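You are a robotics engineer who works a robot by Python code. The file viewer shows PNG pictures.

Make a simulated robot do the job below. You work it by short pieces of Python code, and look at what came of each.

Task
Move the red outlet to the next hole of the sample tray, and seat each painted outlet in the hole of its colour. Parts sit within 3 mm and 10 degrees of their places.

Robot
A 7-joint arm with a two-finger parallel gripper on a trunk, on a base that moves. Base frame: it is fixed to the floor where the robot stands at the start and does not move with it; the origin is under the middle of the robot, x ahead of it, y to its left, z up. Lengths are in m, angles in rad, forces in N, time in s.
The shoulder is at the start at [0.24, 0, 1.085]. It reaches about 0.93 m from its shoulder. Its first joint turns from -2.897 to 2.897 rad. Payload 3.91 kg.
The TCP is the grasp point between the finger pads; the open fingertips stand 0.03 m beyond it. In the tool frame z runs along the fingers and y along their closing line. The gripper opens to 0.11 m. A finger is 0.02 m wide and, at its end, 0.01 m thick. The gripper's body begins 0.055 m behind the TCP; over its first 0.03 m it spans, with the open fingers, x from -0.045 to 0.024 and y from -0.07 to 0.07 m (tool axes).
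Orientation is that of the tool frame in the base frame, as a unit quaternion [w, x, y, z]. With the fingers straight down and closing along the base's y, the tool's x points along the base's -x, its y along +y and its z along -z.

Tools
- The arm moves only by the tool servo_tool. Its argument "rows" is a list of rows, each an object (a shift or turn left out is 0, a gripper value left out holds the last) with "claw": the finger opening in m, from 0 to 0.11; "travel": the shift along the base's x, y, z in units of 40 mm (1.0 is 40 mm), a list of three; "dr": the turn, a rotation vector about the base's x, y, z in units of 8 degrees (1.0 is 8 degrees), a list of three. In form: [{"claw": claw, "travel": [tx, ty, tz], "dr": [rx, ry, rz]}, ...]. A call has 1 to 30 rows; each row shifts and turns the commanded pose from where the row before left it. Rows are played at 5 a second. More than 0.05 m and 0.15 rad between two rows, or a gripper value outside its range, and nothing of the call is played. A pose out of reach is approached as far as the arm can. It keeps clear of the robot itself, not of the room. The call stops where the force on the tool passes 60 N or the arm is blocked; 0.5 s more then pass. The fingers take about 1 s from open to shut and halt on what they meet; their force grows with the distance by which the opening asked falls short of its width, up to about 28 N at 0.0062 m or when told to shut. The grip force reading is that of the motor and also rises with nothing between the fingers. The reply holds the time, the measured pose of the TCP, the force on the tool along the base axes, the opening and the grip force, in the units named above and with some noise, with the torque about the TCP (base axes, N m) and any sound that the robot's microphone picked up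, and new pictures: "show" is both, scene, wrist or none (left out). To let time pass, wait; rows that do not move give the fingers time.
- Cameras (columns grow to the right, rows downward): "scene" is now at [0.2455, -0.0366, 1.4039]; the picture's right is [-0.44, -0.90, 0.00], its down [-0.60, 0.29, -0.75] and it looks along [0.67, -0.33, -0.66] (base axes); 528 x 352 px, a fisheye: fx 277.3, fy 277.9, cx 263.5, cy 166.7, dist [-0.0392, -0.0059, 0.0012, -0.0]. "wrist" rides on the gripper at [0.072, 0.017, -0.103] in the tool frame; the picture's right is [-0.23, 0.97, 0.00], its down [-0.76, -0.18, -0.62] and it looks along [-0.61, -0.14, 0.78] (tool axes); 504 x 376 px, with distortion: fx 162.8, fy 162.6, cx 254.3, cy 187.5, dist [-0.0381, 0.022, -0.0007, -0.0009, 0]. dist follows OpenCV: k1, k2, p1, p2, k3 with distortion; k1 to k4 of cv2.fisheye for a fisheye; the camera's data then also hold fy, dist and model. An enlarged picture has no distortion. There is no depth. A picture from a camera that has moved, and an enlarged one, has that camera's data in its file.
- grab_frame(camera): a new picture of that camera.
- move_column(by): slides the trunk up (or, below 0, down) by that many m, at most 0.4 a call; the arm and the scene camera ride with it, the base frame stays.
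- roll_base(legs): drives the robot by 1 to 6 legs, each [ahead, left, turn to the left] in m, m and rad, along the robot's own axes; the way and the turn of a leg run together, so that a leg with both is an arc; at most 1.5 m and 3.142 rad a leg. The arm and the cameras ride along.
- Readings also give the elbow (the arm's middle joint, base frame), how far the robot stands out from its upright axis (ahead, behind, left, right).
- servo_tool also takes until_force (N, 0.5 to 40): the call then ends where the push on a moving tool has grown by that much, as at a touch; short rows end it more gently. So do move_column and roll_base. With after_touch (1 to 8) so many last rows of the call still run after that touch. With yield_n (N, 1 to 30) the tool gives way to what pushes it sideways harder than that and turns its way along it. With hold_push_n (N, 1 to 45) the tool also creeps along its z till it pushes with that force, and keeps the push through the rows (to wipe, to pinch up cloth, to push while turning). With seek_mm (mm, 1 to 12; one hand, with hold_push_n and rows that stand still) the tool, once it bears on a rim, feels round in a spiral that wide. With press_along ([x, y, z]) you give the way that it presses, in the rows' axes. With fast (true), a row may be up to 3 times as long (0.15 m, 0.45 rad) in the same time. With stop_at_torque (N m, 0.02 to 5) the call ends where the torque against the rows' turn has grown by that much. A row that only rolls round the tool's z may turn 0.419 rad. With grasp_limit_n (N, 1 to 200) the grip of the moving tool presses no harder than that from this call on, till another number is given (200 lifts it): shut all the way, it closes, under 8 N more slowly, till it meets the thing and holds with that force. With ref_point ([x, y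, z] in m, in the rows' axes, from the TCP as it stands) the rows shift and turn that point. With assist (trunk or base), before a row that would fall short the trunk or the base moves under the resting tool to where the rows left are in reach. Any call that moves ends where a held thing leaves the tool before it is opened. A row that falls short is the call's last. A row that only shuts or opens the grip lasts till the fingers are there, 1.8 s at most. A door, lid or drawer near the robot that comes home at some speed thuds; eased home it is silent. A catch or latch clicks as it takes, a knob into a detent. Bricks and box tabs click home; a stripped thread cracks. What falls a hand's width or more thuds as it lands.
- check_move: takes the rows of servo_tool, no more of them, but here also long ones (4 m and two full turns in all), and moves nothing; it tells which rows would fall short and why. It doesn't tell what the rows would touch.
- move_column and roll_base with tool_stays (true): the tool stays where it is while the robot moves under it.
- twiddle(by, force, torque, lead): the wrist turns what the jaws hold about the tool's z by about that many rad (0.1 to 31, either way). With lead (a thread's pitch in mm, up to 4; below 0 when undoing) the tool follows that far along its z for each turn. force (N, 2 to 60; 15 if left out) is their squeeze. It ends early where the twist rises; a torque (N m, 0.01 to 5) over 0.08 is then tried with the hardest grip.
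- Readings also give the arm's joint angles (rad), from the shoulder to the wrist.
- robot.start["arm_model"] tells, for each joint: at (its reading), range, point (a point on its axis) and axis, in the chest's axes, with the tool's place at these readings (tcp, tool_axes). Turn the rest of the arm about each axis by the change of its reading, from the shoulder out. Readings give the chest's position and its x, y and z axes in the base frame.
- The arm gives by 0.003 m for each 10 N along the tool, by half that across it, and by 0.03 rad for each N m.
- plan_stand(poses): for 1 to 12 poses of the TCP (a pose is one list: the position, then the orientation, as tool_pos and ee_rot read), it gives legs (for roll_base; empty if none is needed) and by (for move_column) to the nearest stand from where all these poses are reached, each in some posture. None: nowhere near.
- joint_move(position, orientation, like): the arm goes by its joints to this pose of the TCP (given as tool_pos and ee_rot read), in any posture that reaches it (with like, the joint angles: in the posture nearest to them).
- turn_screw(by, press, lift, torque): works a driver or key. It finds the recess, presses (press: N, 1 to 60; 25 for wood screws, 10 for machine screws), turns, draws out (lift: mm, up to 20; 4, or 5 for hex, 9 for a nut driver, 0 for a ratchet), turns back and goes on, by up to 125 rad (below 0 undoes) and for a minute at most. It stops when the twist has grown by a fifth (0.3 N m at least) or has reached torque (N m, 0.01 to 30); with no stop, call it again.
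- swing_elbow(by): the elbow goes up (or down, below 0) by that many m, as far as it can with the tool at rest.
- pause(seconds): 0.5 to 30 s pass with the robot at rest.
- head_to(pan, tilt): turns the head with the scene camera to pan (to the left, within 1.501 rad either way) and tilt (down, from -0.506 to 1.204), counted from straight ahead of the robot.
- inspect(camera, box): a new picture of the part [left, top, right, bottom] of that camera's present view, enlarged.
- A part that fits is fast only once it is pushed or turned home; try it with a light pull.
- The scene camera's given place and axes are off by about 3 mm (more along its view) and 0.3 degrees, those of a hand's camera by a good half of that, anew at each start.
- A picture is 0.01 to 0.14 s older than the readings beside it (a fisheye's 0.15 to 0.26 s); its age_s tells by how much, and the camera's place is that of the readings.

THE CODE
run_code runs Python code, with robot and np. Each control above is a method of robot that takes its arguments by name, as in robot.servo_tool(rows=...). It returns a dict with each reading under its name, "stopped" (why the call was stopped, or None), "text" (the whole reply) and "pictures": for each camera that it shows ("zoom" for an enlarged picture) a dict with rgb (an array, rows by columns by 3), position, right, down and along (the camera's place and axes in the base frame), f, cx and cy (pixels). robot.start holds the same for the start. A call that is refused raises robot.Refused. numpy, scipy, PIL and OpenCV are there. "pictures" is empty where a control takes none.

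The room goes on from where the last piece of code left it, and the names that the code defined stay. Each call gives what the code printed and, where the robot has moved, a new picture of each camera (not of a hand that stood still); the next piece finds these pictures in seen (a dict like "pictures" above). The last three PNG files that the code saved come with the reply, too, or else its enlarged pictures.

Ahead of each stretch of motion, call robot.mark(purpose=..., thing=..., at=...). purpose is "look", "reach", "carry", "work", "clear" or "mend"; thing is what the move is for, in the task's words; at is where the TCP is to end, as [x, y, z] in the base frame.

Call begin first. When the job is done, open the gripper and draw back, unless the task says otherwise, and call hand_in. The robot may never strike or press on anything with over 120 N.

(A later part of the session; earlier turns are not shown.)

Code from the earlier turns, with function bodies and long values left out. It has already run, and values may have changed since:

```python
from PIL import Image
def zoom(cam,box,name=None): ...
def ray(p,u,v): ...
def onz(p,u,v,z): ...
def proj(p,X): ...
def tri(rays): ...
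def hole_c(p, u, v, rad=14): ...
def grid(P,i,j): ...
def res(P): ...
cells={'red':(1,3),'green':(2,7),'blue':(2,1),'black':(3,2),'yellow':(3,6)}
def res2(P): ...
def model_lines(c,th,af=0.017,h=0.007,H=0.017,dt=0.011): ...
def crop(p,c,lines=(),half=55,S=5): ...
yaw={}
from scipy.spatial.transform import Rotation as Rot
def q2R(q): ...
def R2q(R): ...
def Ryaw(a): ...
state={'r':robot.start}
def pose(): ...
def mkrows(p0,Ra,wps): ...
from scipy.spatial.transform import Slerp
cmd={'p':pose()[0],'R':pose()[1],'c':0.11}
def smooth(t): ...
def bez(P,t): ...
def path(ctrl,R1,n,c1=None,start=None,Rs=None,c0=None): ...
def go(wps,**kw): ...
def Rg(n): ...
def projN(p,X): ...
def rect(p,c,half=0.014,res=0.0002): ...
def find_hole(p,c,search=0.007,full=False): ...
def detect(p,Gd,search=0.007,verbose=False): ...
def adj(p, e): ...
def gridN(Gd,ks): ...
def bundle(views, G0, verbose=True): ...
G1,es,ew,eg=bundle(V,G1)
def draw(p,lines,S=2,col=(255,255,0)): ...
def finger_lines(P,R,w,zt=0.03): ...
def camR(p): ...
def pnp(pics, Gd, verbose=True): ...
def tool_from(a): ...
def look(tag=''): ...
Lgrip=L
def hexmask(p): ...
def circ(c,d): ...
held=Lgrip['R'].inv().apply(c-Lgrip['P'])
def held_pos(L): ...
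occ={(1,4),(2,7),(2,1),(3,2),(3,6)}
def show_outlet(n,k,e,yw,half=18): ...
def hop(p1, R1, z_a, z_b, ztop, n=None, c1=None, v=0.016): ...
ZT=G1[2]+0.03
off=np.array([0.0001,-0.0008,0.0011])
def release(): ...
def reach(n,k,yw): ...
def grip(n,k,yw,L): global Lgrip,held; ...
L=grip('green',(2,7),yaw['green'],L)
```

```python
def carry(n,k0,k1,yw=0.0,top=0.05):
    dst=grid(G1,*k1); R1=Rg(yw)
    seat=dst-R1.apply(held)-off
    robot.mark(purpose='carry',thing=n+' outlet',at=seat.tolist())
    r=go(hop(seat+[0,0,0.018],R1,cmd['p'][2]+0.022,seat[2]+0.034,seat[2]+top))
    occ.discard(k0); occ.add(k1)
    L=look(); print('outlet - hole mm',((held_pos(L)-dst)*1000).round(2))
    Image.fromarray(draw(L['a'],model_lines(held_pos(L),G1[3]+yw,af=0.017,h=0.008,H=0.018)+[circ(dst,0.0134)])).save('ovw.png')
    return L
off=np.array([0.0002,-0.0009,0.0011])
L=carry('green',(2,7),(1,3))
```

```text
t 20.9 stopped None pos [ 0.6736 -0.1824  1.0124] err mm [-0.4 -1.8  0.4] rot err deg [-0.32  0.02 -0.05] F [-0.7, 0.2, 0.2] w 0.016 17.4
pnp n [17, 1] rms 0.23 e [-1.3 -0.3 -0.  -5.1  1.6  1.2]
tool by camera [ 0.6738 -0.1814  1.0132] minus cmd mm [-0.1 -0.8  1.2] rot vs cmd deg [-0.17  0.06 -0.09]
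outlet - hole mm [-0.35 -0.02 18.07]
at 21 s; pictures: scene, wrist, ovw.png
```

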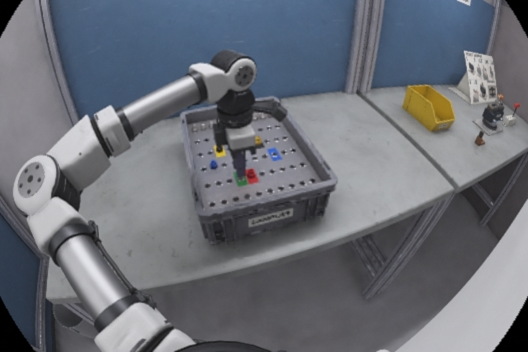

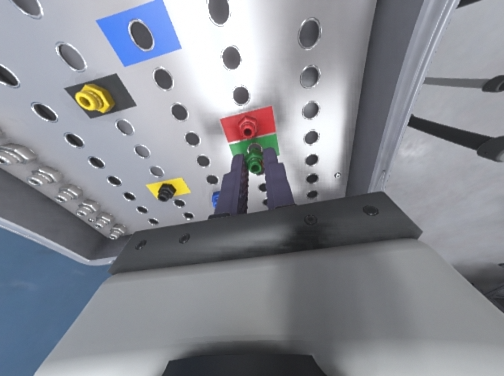

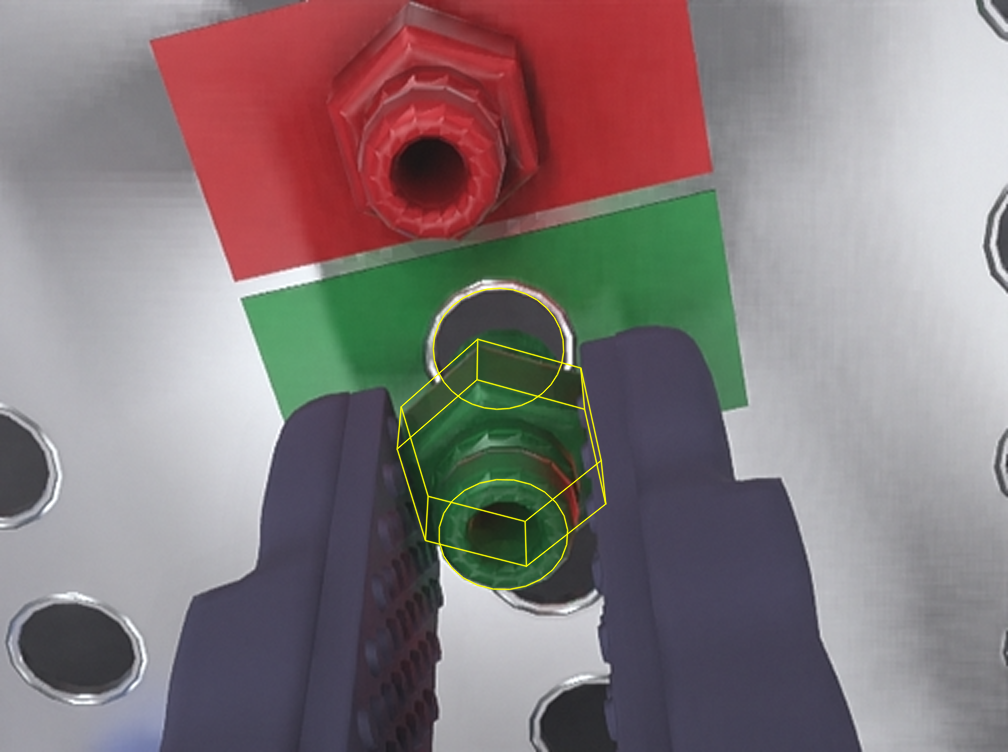

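```python
def seat(k,L,yw=0.0):
    dst=grid(G1,*k)
    tgt=cmd['p']+(dst-held_pos(L))+[0,0,-0.0004]
    r=go(path([np.r_[tgt[:2],cmd['p'][2]-0.002],tgt],cmd['R'],5),until_force=4)
    L=look(); d=held_pos(L)-dst
    print('outlet - hole mm',(d*1000).round(2))
    Image.fromarray(draw(L['a'],model_lines(held_pos(L),G1[3]+yw,af=0.017,h=0.008,H=0.018))).save('ovs.png')
    return L,d
L,d=seat((1,3),L)
```

```text
t 22.2 stopped None pos [ 0.6749 -0.1824  0.9951] err mm [ 0.6 -1.8  1.5] rot err deg [-0.32  0.02 -0.05] F [0.3, -0.1, 1.3] w 0.016 16.6
pnp n [14, 0] rms 0.07 e [ 0.6  1.5 -1.5 -6.1  3.   1. ]
tool by camera [ 0.6739 -0.1812  0.9952] minus cmd mm [-0.5 -0.7  1.6] rot vs cmd deg [-0.14  0.03 -0.06]
outlet - hole mm [-0.33  0.18  0.06]
at 22 s; pictures: scene, wrist, ovs.png
```

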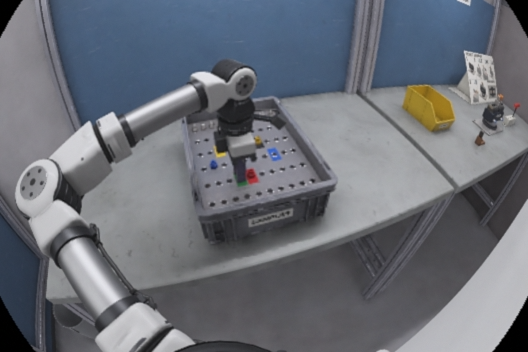

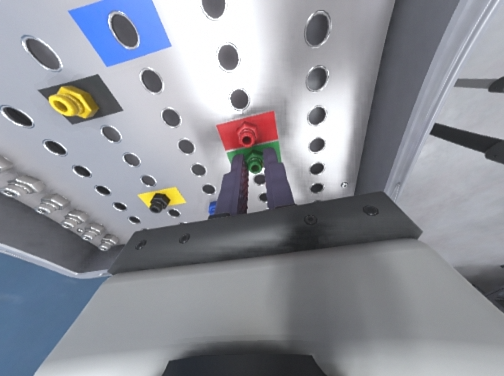

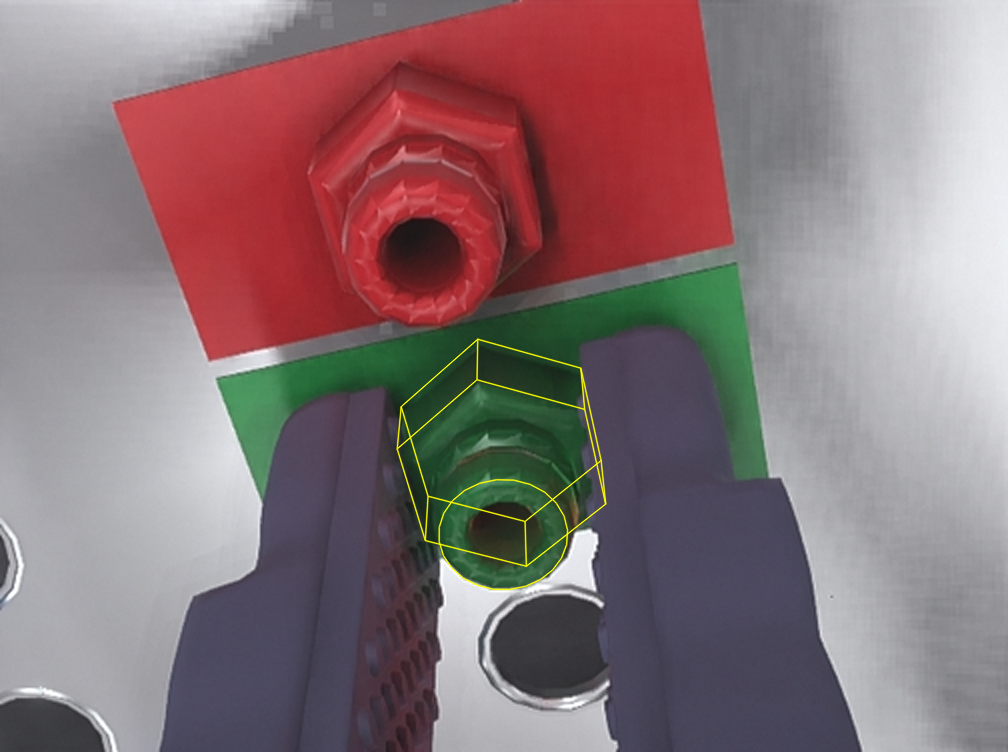

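```python
robot.mark(purpose='clear',thing='green outlet',at=(cmd['p']+[0,0,0.022]).tolist())
r=release()
L=reach('blue',(2,1),yaw['blue'])
```

```text
t 23.2 stopped None pos [ 0.6749 -0.1824  0.9951] err mm [ 0.6 -1.8  1.5] rot err deg [-0.32  0.02 -0.05] F [0.7, -0.2, 1.0] w 0.0342 0.0
t 25.7 stopped None pos [ 0.7382 -0.1413  1.0042] err mm [ 1.  -2.7 -0.4] rot err deg [0.05 0.16 0.03] F [0.5, 0.3, 0.3] w 0.0342 0.1
pnp n [15, 1] rms 0.21 e [-0.9  0.5 -0.3 -9.   3.7  2.7]
tool by camera [ 0.7371 -0.1397  1.0055] minus cmd mm [-0.1 -1.1  1. ] rot vs cmd deg [0.16 0.16 0.11]
tcp - outlet mm [-0.32 -0.21 41.88]
at 26 s; pictures: scene, wrist, ovw.png
```

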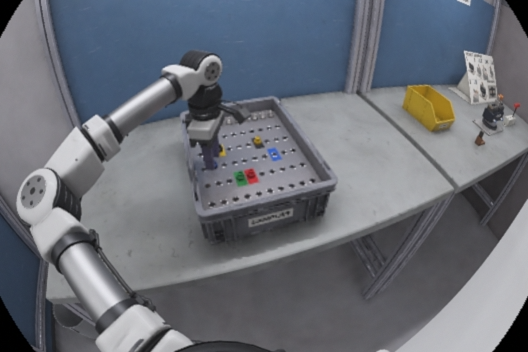

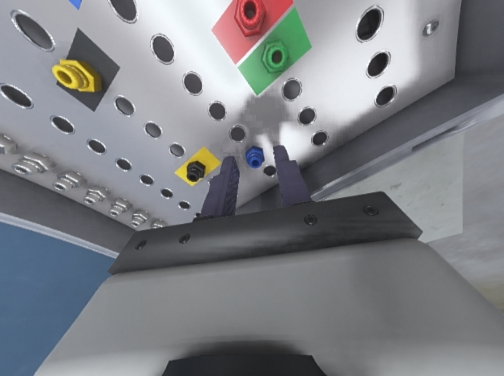

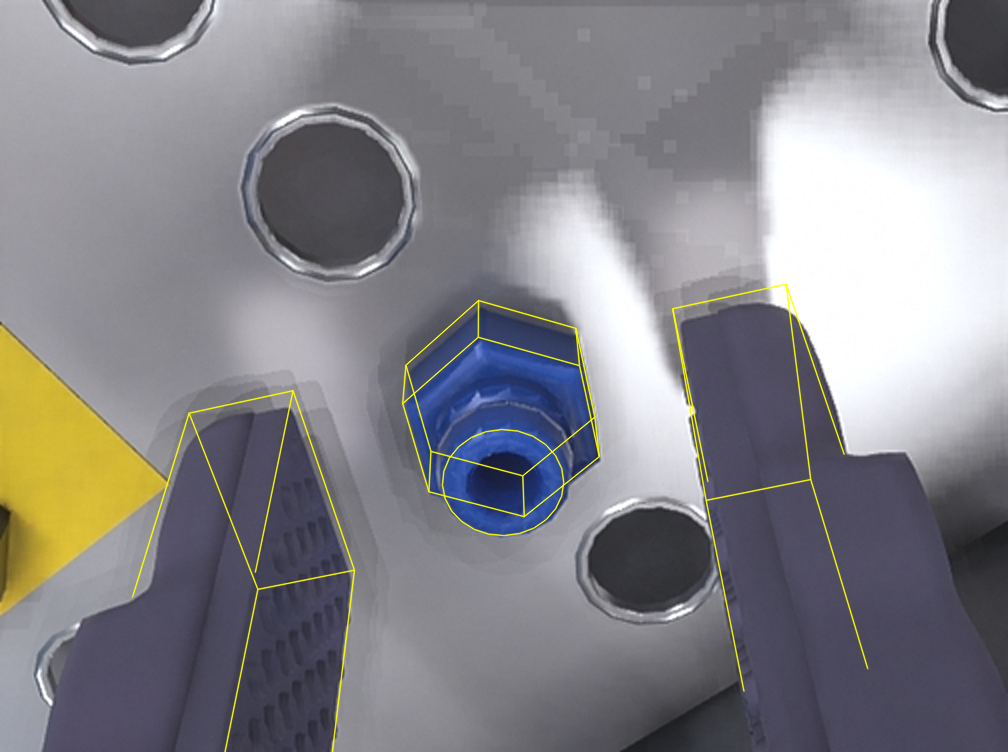

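```python
L=grip('blue',(2,1),yaw['blue'],L)
rr=state['r']
if L is not None and 0.015<rr['gripper_width']<0.0175 and rr['gripper_force']>10:
    off=np.array([0.0004,-0.0005,0.0011])
    L=carry('blue',(2,1),(2,7),top=0.045)
```

```text
t 26.7 stopped None pos [ 0.7383 -0.1409  0.9952] err mm [ 0.8 -2.5  0.7] rot err deg [0.05 0.16 0.03] F [-0.8, -0.1, 0.2] w 0.027 0.1
t 27.6 stopped None pos [ 0.7383 -0.1409  0.9951] err mm [ 0.8 -2.5  0.6] rot err deg [0.05 0.16 0.03] F [0.3, 0.0, 0.4] w 0.0163 16.1
pnp n [12, 1] rms 0.21 e [-0.8  1.8 -0.3 -6.6  4.3  0.6]
tool by camera [ 0.7375 -0.1391  0.9959] minus cmd mm [-0.  -0.7  1.4] rot vs cmd deg [0.08 0.1  0.11]
held mm [ 0.41 -0.2  32.27]
t 31.0 stopped None pos [ 0.7163 -0.2916  1.0139] err mm [-0.1 -2.3  1.1] rot err deg [-0.17 -0.15 -0.05] F [-1.1, -0.2, 1.0] w 0.0163 16.1
pnp n [20, 1] rms 0.22 e [-0.9  1.5  0.  -6.5  2.8  1.3]
tool by camera [ 0.7171 -0.2893  1.0146] minus cmd mm [0.7 0.  1.7] rot vs cmd deg [-0.01 -0.09 -0.08]
outlet - hole mm [ 0.38  0.54 18.63]
at 31 s; pictures: scene, wrist, ovg.png, ovw.png
```

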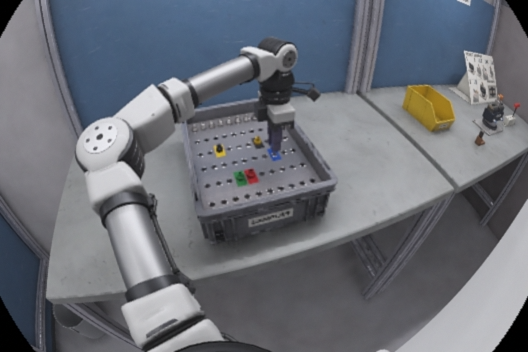

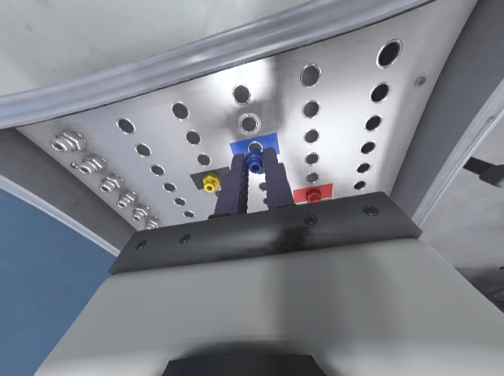

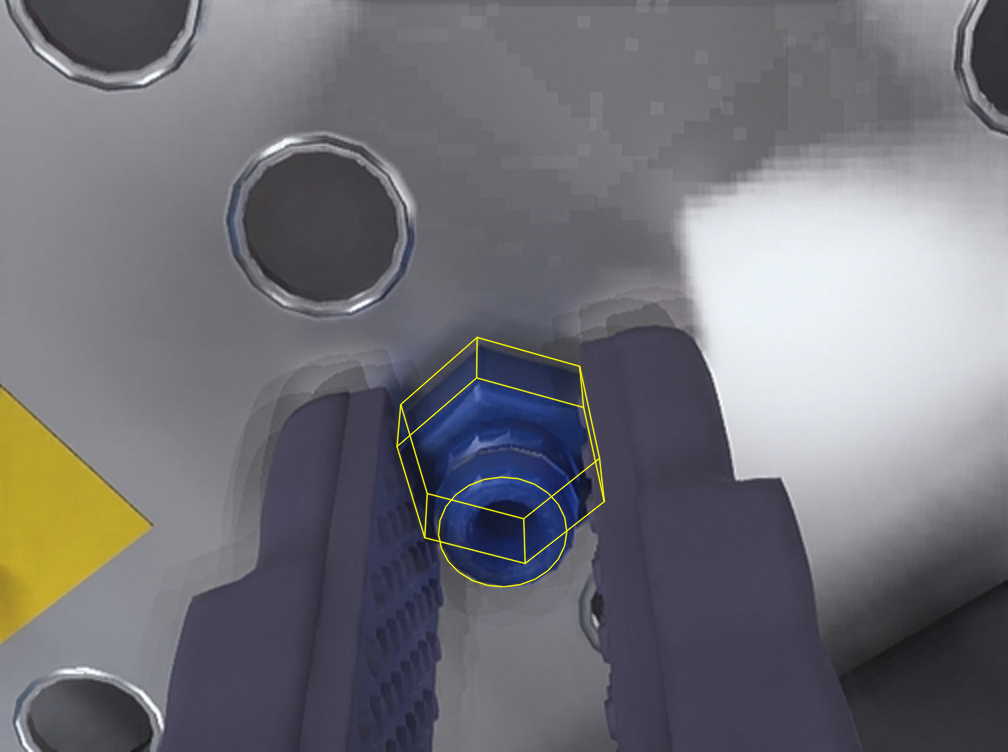

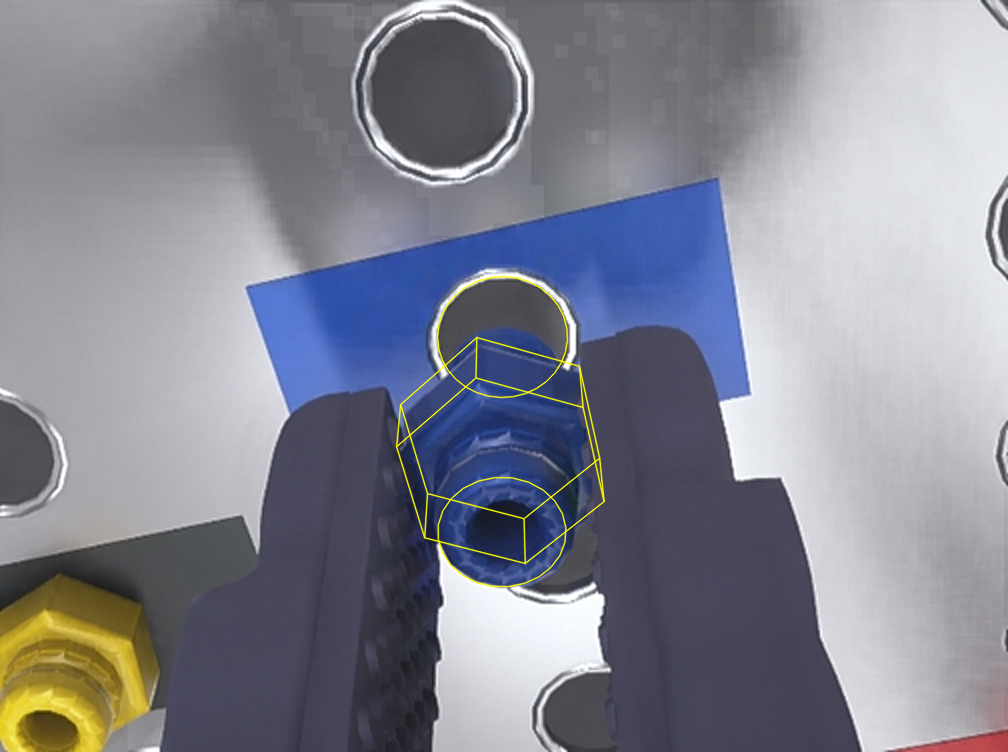

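```python
held[1]=0.0
L,d=seat((2,7),L)
if abs(d[2])<0.0008 and np.hypot(*d[:2])<0.0012:
    robot.mark(purpose='clear',thing='blue outlet',at=(cmd['p']+[0,0,0.022]).tolist())
    r=release()
    off=np.array([0.0005,-0.0004,0.0013])
    L=reach('yellow',(3,6),yaw['yellow'])
```

```text
t 32.4 stopped None pos [ 0.7167 -0.2914  0.9955] err mm [ 0.5 -1.5  1.7] rot err deg [-0.17 -0.15 -0.05] F [-0.1, 0.6, 2.7] w 0.0163 16.6
pnp n [17, 1] rms 0.22 e [-0.9  0.9 -0.4 -6.6  4.2  2.2]
tool by camera [ 0.7169 -0.2898  0.9959] minus cmd mm [0.7 0.1 2.1] rot vs cmd deg [ 0.05 -0.12 -0.08]
outlet - hole mm [-0.01  0.1  -0.03]
t 33.4 stopped None pos [ 0.717  -0.2912  0.9941] err mm [ 0.8 -1.3  0.3] rot err deg [-0.01 -0.16 -0.05] F [-0.9, -0.9, 0.4] w 0.0341 0.0
t 35.8 stopped None pos [ 0.7761 -0.2751  1.0046] err mm [-0.2 -2.7  0.2] rot err deg [ 0.16 -0.02 -0.18] F [0.4, 0.1, -0.1] w 0.0341 0.0
pnp n [17, 2] rms 0.2 e [-1.2  1.7 -0.7 -5.6  3.5  2.1]
tool by camera [ 0.7772 -0.2732  1.0048] minus cmd mm [ 0.9 -0.8  0.4] rot vs cmd deg [ 0.35  0.11 -0.1 ]
tcp - outlet mm [ 0.4  -0.37 41.12]
at 36 s; pictures: scene, wrist, ovs.png, ovw.png
```

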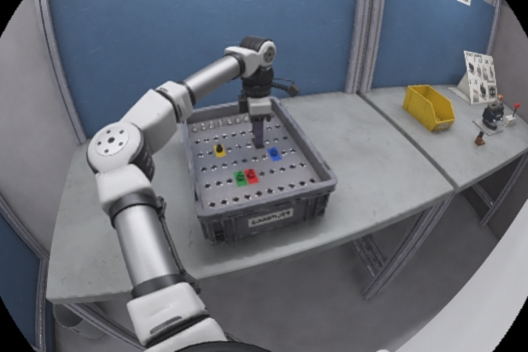

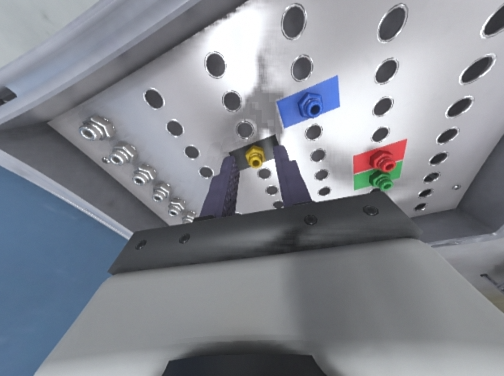

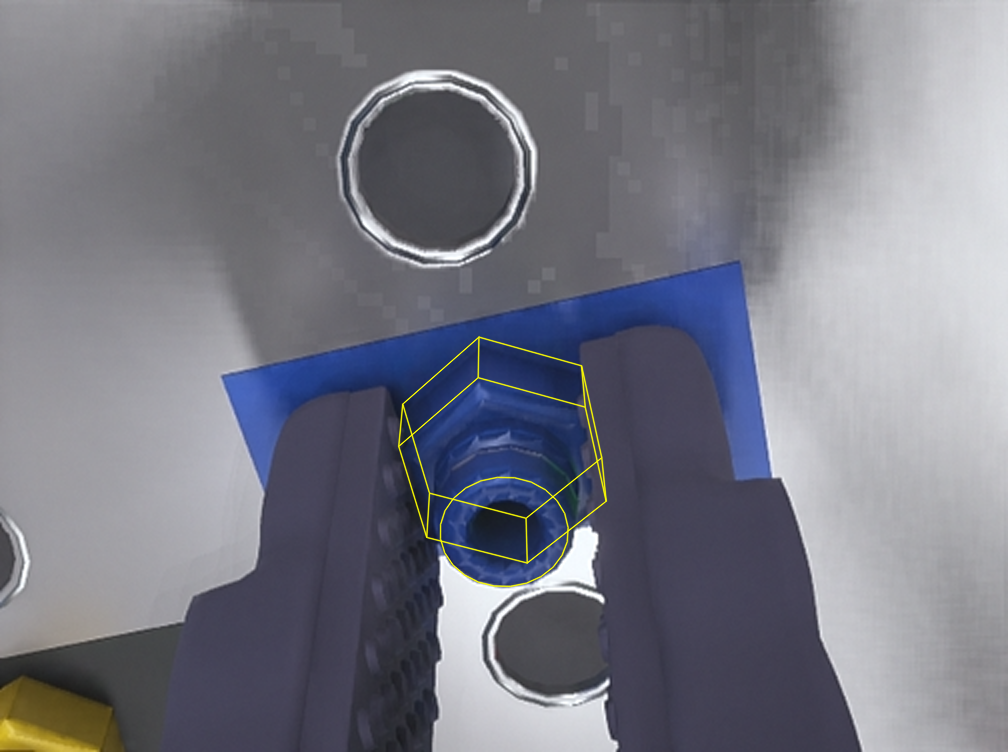

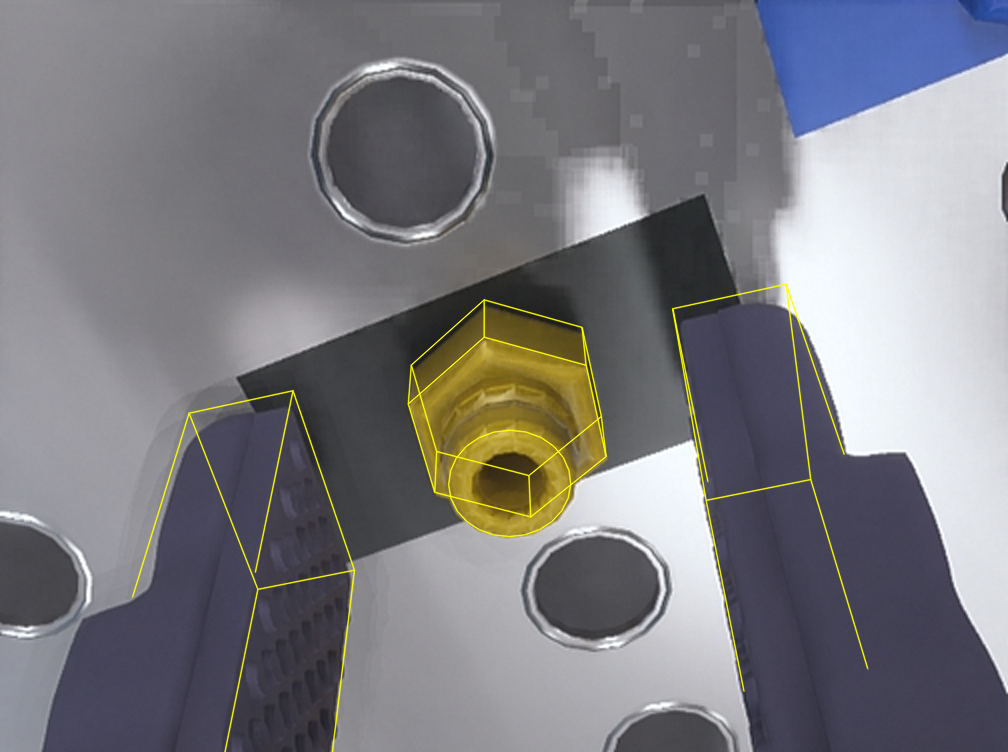

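```python
def carry(n,k0,k1,yw=0.0,top=0.03,za=0.02,zb=0.022):
    dst=grid(G1,*k1); R1=Rg(yw); held[1]=0.0
    seat_=dst-R1.apply(held)-off
    robot.mark(purpose='carry',thing=n+' outlet',at=seat_.tolist())
    r=go(hop(seat_+[0,0,0.018],R1,cmd['p'][2]+za,seat_[2]+zb,seat_[2]+top,v=0.013))
    occ.discard(k0); occ.add(k1)
    L=look(); print('outlet - hole mm',((held_pos(L)-dst)*1000).round(2))
    Image.fromarray(draw(L['a'],model_lines(held_pos(L),G1[3]+yw,af=0.017,h=0.008,H=0.018)+[circ(dst,0.0134)])).save('ovw.png')
    return L
def gripped(L):
    rr=state['r']; return L is not None and 0.015<rr['gripper_width']<0.0175 and rr['gripper_force']>10
L=grip('yellow',(3,6),yaw['yellow'],L)
if gripped(L):
    off=np.array([0.0006,-0.0009,0.0007])
    L=carry('yellow',(3,6),(3,4))
```

```text
t 37.4 stopped None pos [ 0.7757 -0.273   0.9948] err mm [-0.2 -1.  -0.3] rot err deg [-0.14  0.18 -0.02] F [-0.6, -0.6, -1.2] w 0.0261 0.1
t 38.1 stopped None pos [ 0.7757 -0.273   0.9949] err mm [-0.2 -1.  -0.2] rot err deg [-0.14  0.18 -0.02] F [-0.4, 0.3, 0.3] w 0.0161 16.6
pnp n [13, 1] rms 0.14 e [-1.1  0.2 -0.2 -6.6  2.3  0.3]
tool by camera [ 0.7763 -0.2725  0.9966] minus cmd mm [ 0.4 -0.5  1.6] rot vs cmd deg [ 0.02  0.2  -0.13]
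held mm [ 0.1  -0.64 32.94]
t 40.3 stopped None pos [ 0.7831 -0.2228  1.0139] err mm [ 0.1 -1.3 -0. ] rot err deg [-0.09 -0.08  0.11] F [-0.4, -0.1, 1.1] w 0.0161 16.4
pnp n [18, 2] rms 0.21 e [-1.   1.5 -0.6 -6.1  4.3  3. ]
tool by camera [ 0.7831 -0.2218  1.015 ] minus cmd mm [ 0.  -0.3  1.1] rot vs cmd deg [ 0.09 -0.03  0.12]
outlet - hole mm [-0.56  0.67 18.42]
at 40 s; pictures: scene, wrist, ovg.png, ovw.png
```

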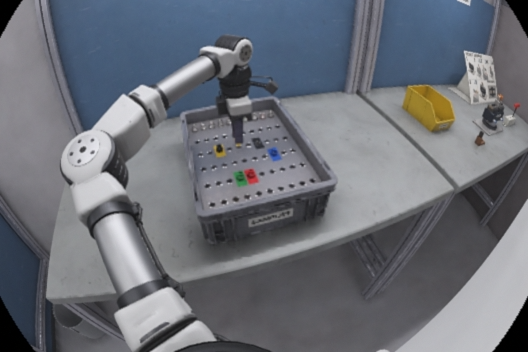

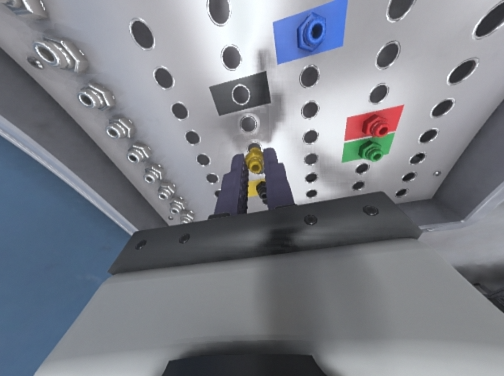

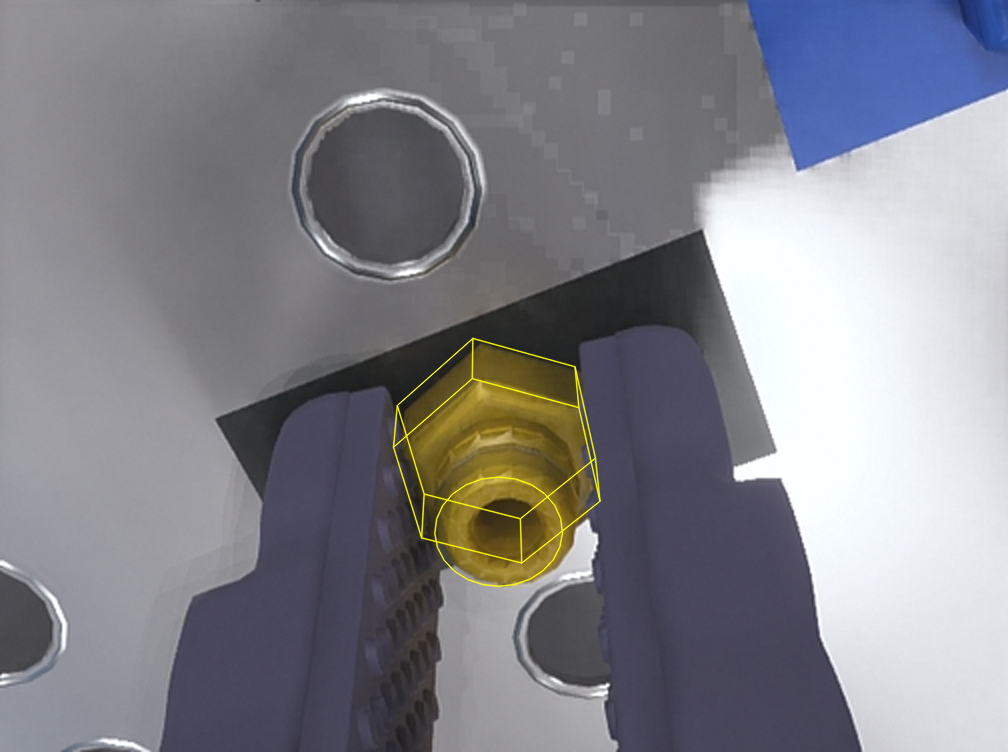

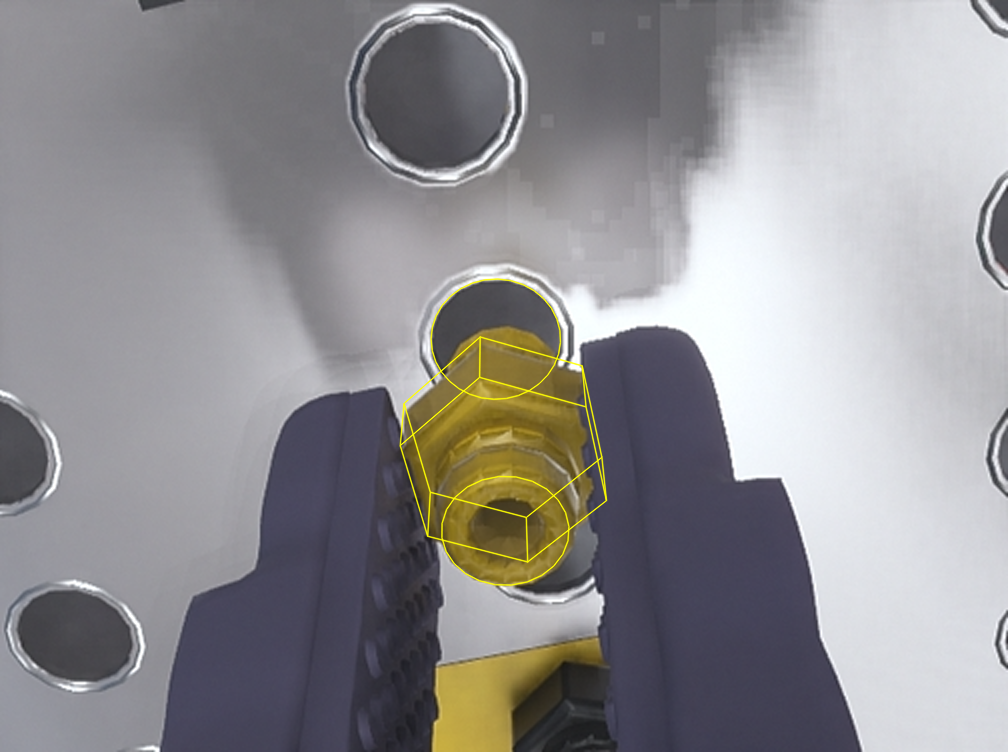

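```python
L,d=seat((3,4),L)
if abs(d[2])<0.0008 and np.hypot(*d[:2])<0.0012:
    robot.mark(purpose='clear',thing='yellow outlet',at=(cmd['p']+[0,0,0.022]).tolist())
    r=release()
    off=np.array([0.0002,-0.0007,0.0011])
    L=reach('black',(3,2),yaw['black'])
```

```text
t 41.7 stopped None pos [ 0.7844 -0.2248  0.9967] err mm [ 0.8 -2.6  1.6] rot err deg [-0.09 -0.08  0.11] F [-0.5, -0.4, 2.4] w 0.0161 16.2
pnp n [14, 1] rms 0.22 e [-0.7  0.7 -0.  -7.3  2.8 -1. ]
tool by camera [ 0.7835 -0.2228  0.9967] minus cmd mm [-0.1 -0.5  1.6] rot vs cmd deg [ 0.19 -0.16  0.12]
outlet - hole mm [-0.02 -0.21  0.05]
t 42.7 stopped None pos [ 0.7833 -0.2235  0.9953] err mm [-0.3 -1.3  0.2] rot err deg [-0.09 -0.08  0.11] F [0.7, -0.2, -1.2] w 0.0341 0.1
t 44.9 stopped None pos [ 0.7907 -0.1738  1.0049] err mm [ 0.5 -2.2  0.3] rot err deg [ 0.    0.   -0.11] F [-0.7, 0.7, -0.1] w 0.0341 0.0
pnp n [14, 2] rms 0.23 e [-0.9  1.7 -0.2 -3.4  6.1  1.9]
tool by camera [ 0.7908 -0.1721  1.0056] minus cmd mm [ 0.6 -0.5  1.1] rot vs cmd deg [-0.04  0.3  -0.11]
tcp - outlet mm [ 0.4   0.19 41.96]
at 45 s; pictures: scene, wrist, ovs.png, ovw.png
```

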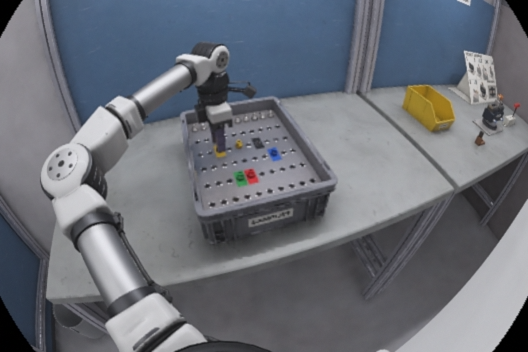

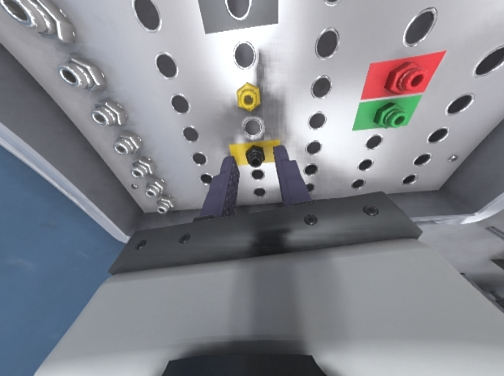

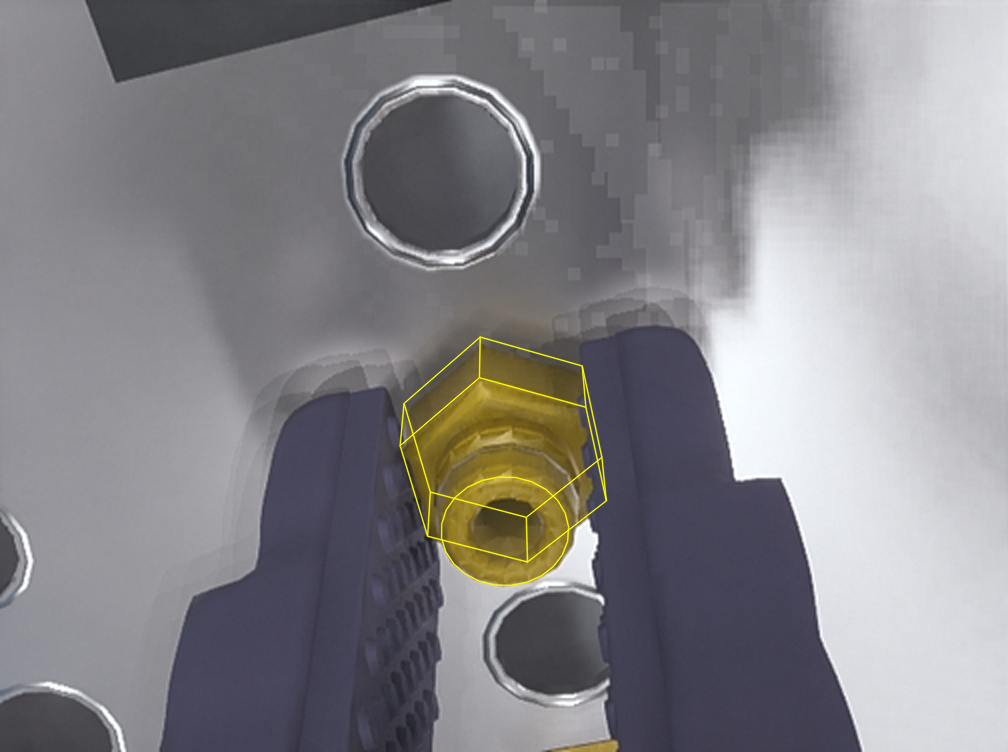

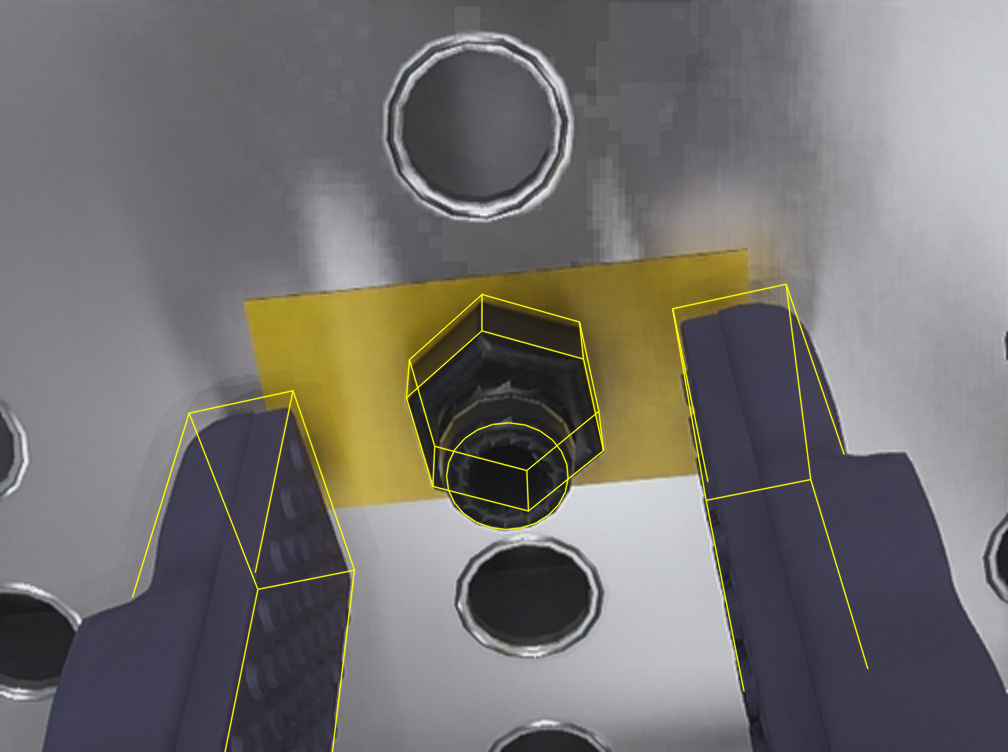

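```python
L=grip('black',(3,2),yaw['black'],L)
if gripped(L):
    off=np.array([0.0005,-0.0003,0.0012])
    L=carry('black',(3,2),(3,6),top=0.046,za=0.024,zb=0.026)
```

```text
t 46.4 stopped None pos [ 0.791  -0.1725  0.9946] err mm [ 1.1 -0.7  0.2] rot err deg [ 0.    0.   -0.11] F [-0.3, -0.1, 0.0] w 0.0301 0.0
t 47.2 stopped None pos [ 0.791  -0.1725  0.9946] err mm [ 1.1 -0.7  0.2] rot err deg [ 0.    0.   -0.11] F [-0.2, 0.3, -0.5] w 0.0161 16.8
pnp n [14, 2] rms 0.26 e [-2.4  0.6 -0.1 -1.9  5.7  2.3]
tool by camera [ 0.79   -0.1715  0.9956] minus cmd mm [0.1 0.3 1.2] rot vs cmd deg [-0.04  0.26 -0.14]
held mm [ 0.76 -0.65 31.95]
t 50.3 stopped None pos [ 0.7764 -0.273   1.0121] err mm [ 0.  -1.3 -0.3] rot err deg [ 0.09  0.08 -0.21] F [0.3, -0.7, 0.0] w 0.0161 16.3
pnp n [18, 2] rms 0.21 e [-0.6  0.8  0.2 -5.7  2.3  1.6]
tool by camera [ 0.7768 -0.2719  1.0131] minus cmd mm [ 0.4 -0.2  0.7] rot vs cmd deg [ 0.14  0.14 -0.18]
outlet - hole mm [-0.18  0.21 17.51]
at 50 s; pictures: scene, wrist, ovg.png, ovw.png
```

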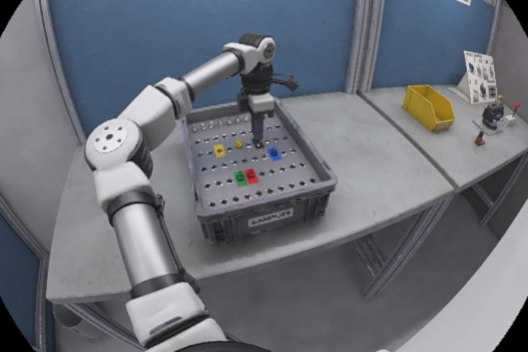

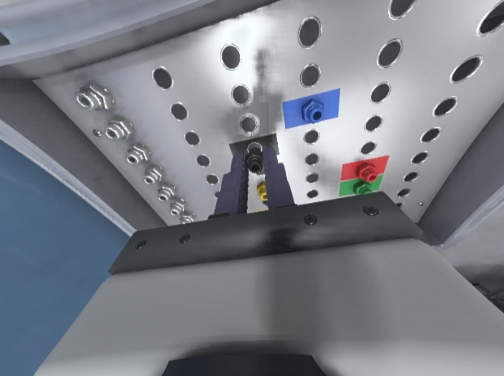

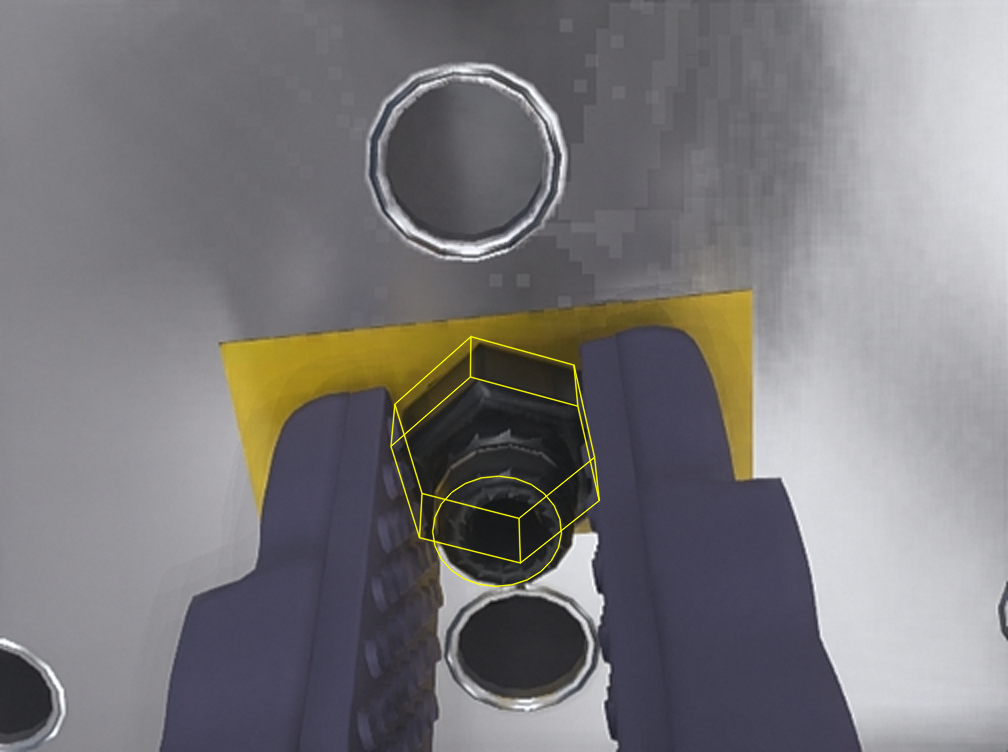

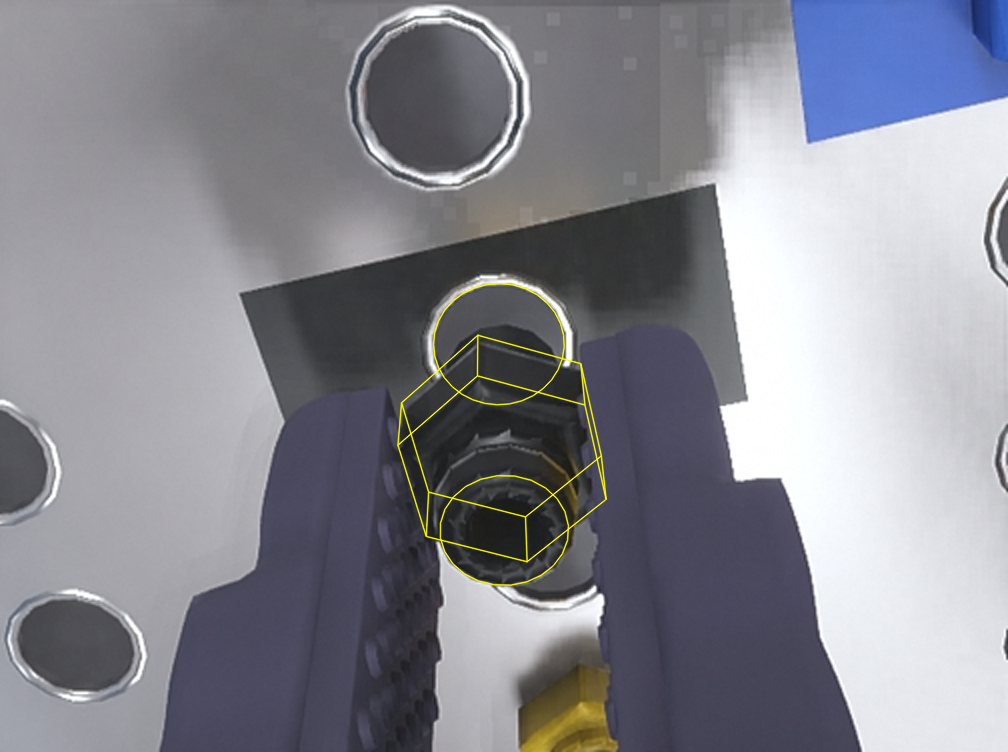

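```python
L,d=seat((3,6),L)
if abs(d[2])<0.0008 and np.hypot(*d[:2])<0.0012:
    robot.mark(purpose='clear',thing='black outlet',at=(cmd['p']+[0,0,0.022]).tolist())
    r=release()
    off=np.array([0.0002,-0.0004,0.0011])
    L=reach('yellow',(3,4),0.0)
```

```text
t 51.7 stopped None pos [ 0.7768 -0.2732  0.9946] err mm [ 0.2 -1.2  0.1] rot err deg [ 0.    0.   -0.21] F [0.0, -0.3, 0.7] w 0.0161 17.0
pnp n [15, 1] rms 0.2 e [-0.3 -0.1 -0.2 -7.7  3.7  1. ]
tool by camera [ 0.7771 -0.2722  0.9958] minus cmd mm [ 0.5 -0.2  1.3] rot vs cmd deg [ 0.17  0.06 -0.17]
outlet - hole mm [ 0.19 -0.04  0.14]
t 52.7 stopped None pos [ 0.7768 -0.2732  0.9945] err mm [ 0.2 -1.2 -0. ] rot err deg [ 0.    0.   -0.21] F [0.6, 0.3, 0.3] w 0.034 0.1
t 54.9 stopped None pos [ 0.7828 -0.224   1.0044] err mm [-0.6 -1.9 -0.2] rot err deg [ 0.09  0.08 -0.21] F [-0.1, 0.0, -0.9] w 0.034 0.0
pnp n [16, 2] rms 0.24 e [-0.8  1.7 -0.7 -6.4  2.6  2.6]
tool by camera [ 0.7835 -0.2223  1.0064] minus cmd mm [ 0.1 -0.1  1.9] rot vs cmd deg [ 0.1   0.18 -0.17]
tcp - outlet mm [-0.06  0.29 42.76]
at 55 s; pictures: scene, wrist, ovs.png, ovw.png
```

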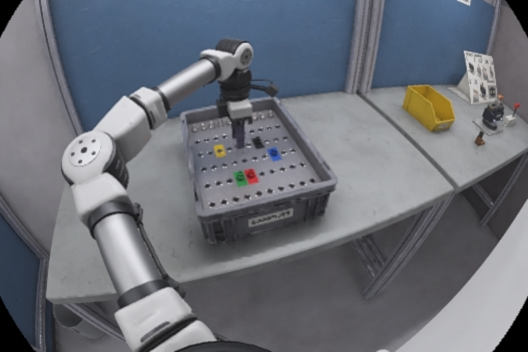

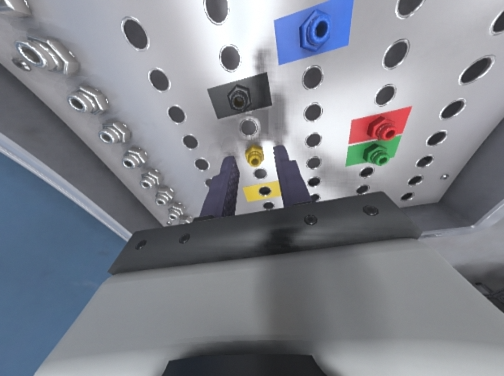

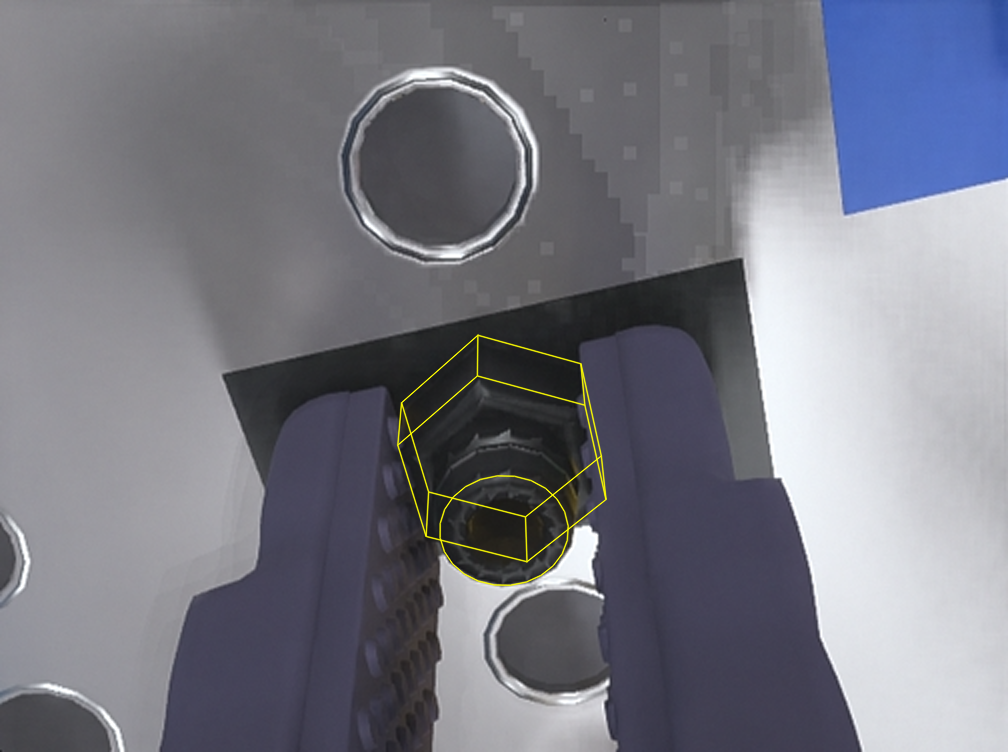

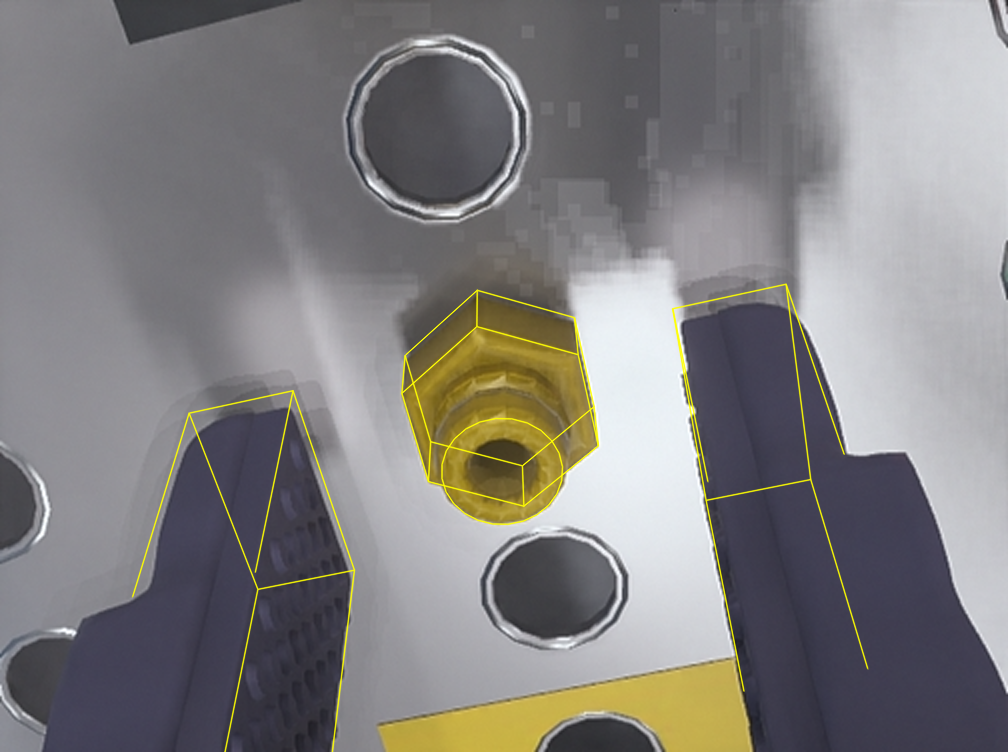

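```python
L=grip('yellow',(3,4),0.0,L)
if gripped(L):
    off=np.array([0.0003,-0.0002,0.0012])
    L=carry('yellow',(3,4),(3,2))
```

```text
t 56.0 stopped None pos [ 0.7842 -0.2228  0.9944] err mm [ 0.7 -0.4  0.8] rot err deg [ 0.    0.   -0.14] F [0.0, -0.3, 0.8] w 0.0256 0.1
t 56.9 stopped None pos [ 0.7842 -0.2228  0.9942] err mm [ 0.7 -0.4  0.6] rot err deg [ 0.    0.   -0.14] F [-0.2, 0.1, -0.1] w 0.016 17.0
pnp n [13, 1] rms 0.24 e [-0.1  1.   1.  -8.8  2.9  2.1]
tool by camera [ 0.7839 -0.2224  0.995 ] minus cmd mm [0.5 0.  1.4] rot vs cmd deg [ 0.21  0.05 -0.14]
held mm [ 0.3   0.26 31.38]
t 59.0 stopped None pos [ 0.7901 -0.1723  1.0136] err mm [-0.1 -0.5  1.8] rot err deg [ 0.    0.   -0.14] F [-0.2, -0.2, -0.3] w 0.016 16.2
pnp n [16, 1] rms 0.18 e [ 0.6  1.2 -0.1 -5.1  2.5  2.4]
tool by camera [ 0.7906 -0.1719  1.0135] minus cmd mm [ 0.4 -0.1  1.7] rot vs cmd deg [-0.    0.13 -0.17]
outlet - hole mm [ 0.04  0.12 18.46]
at 59 s; pictures: scene, wrist, ovg.png, ovw.png
```

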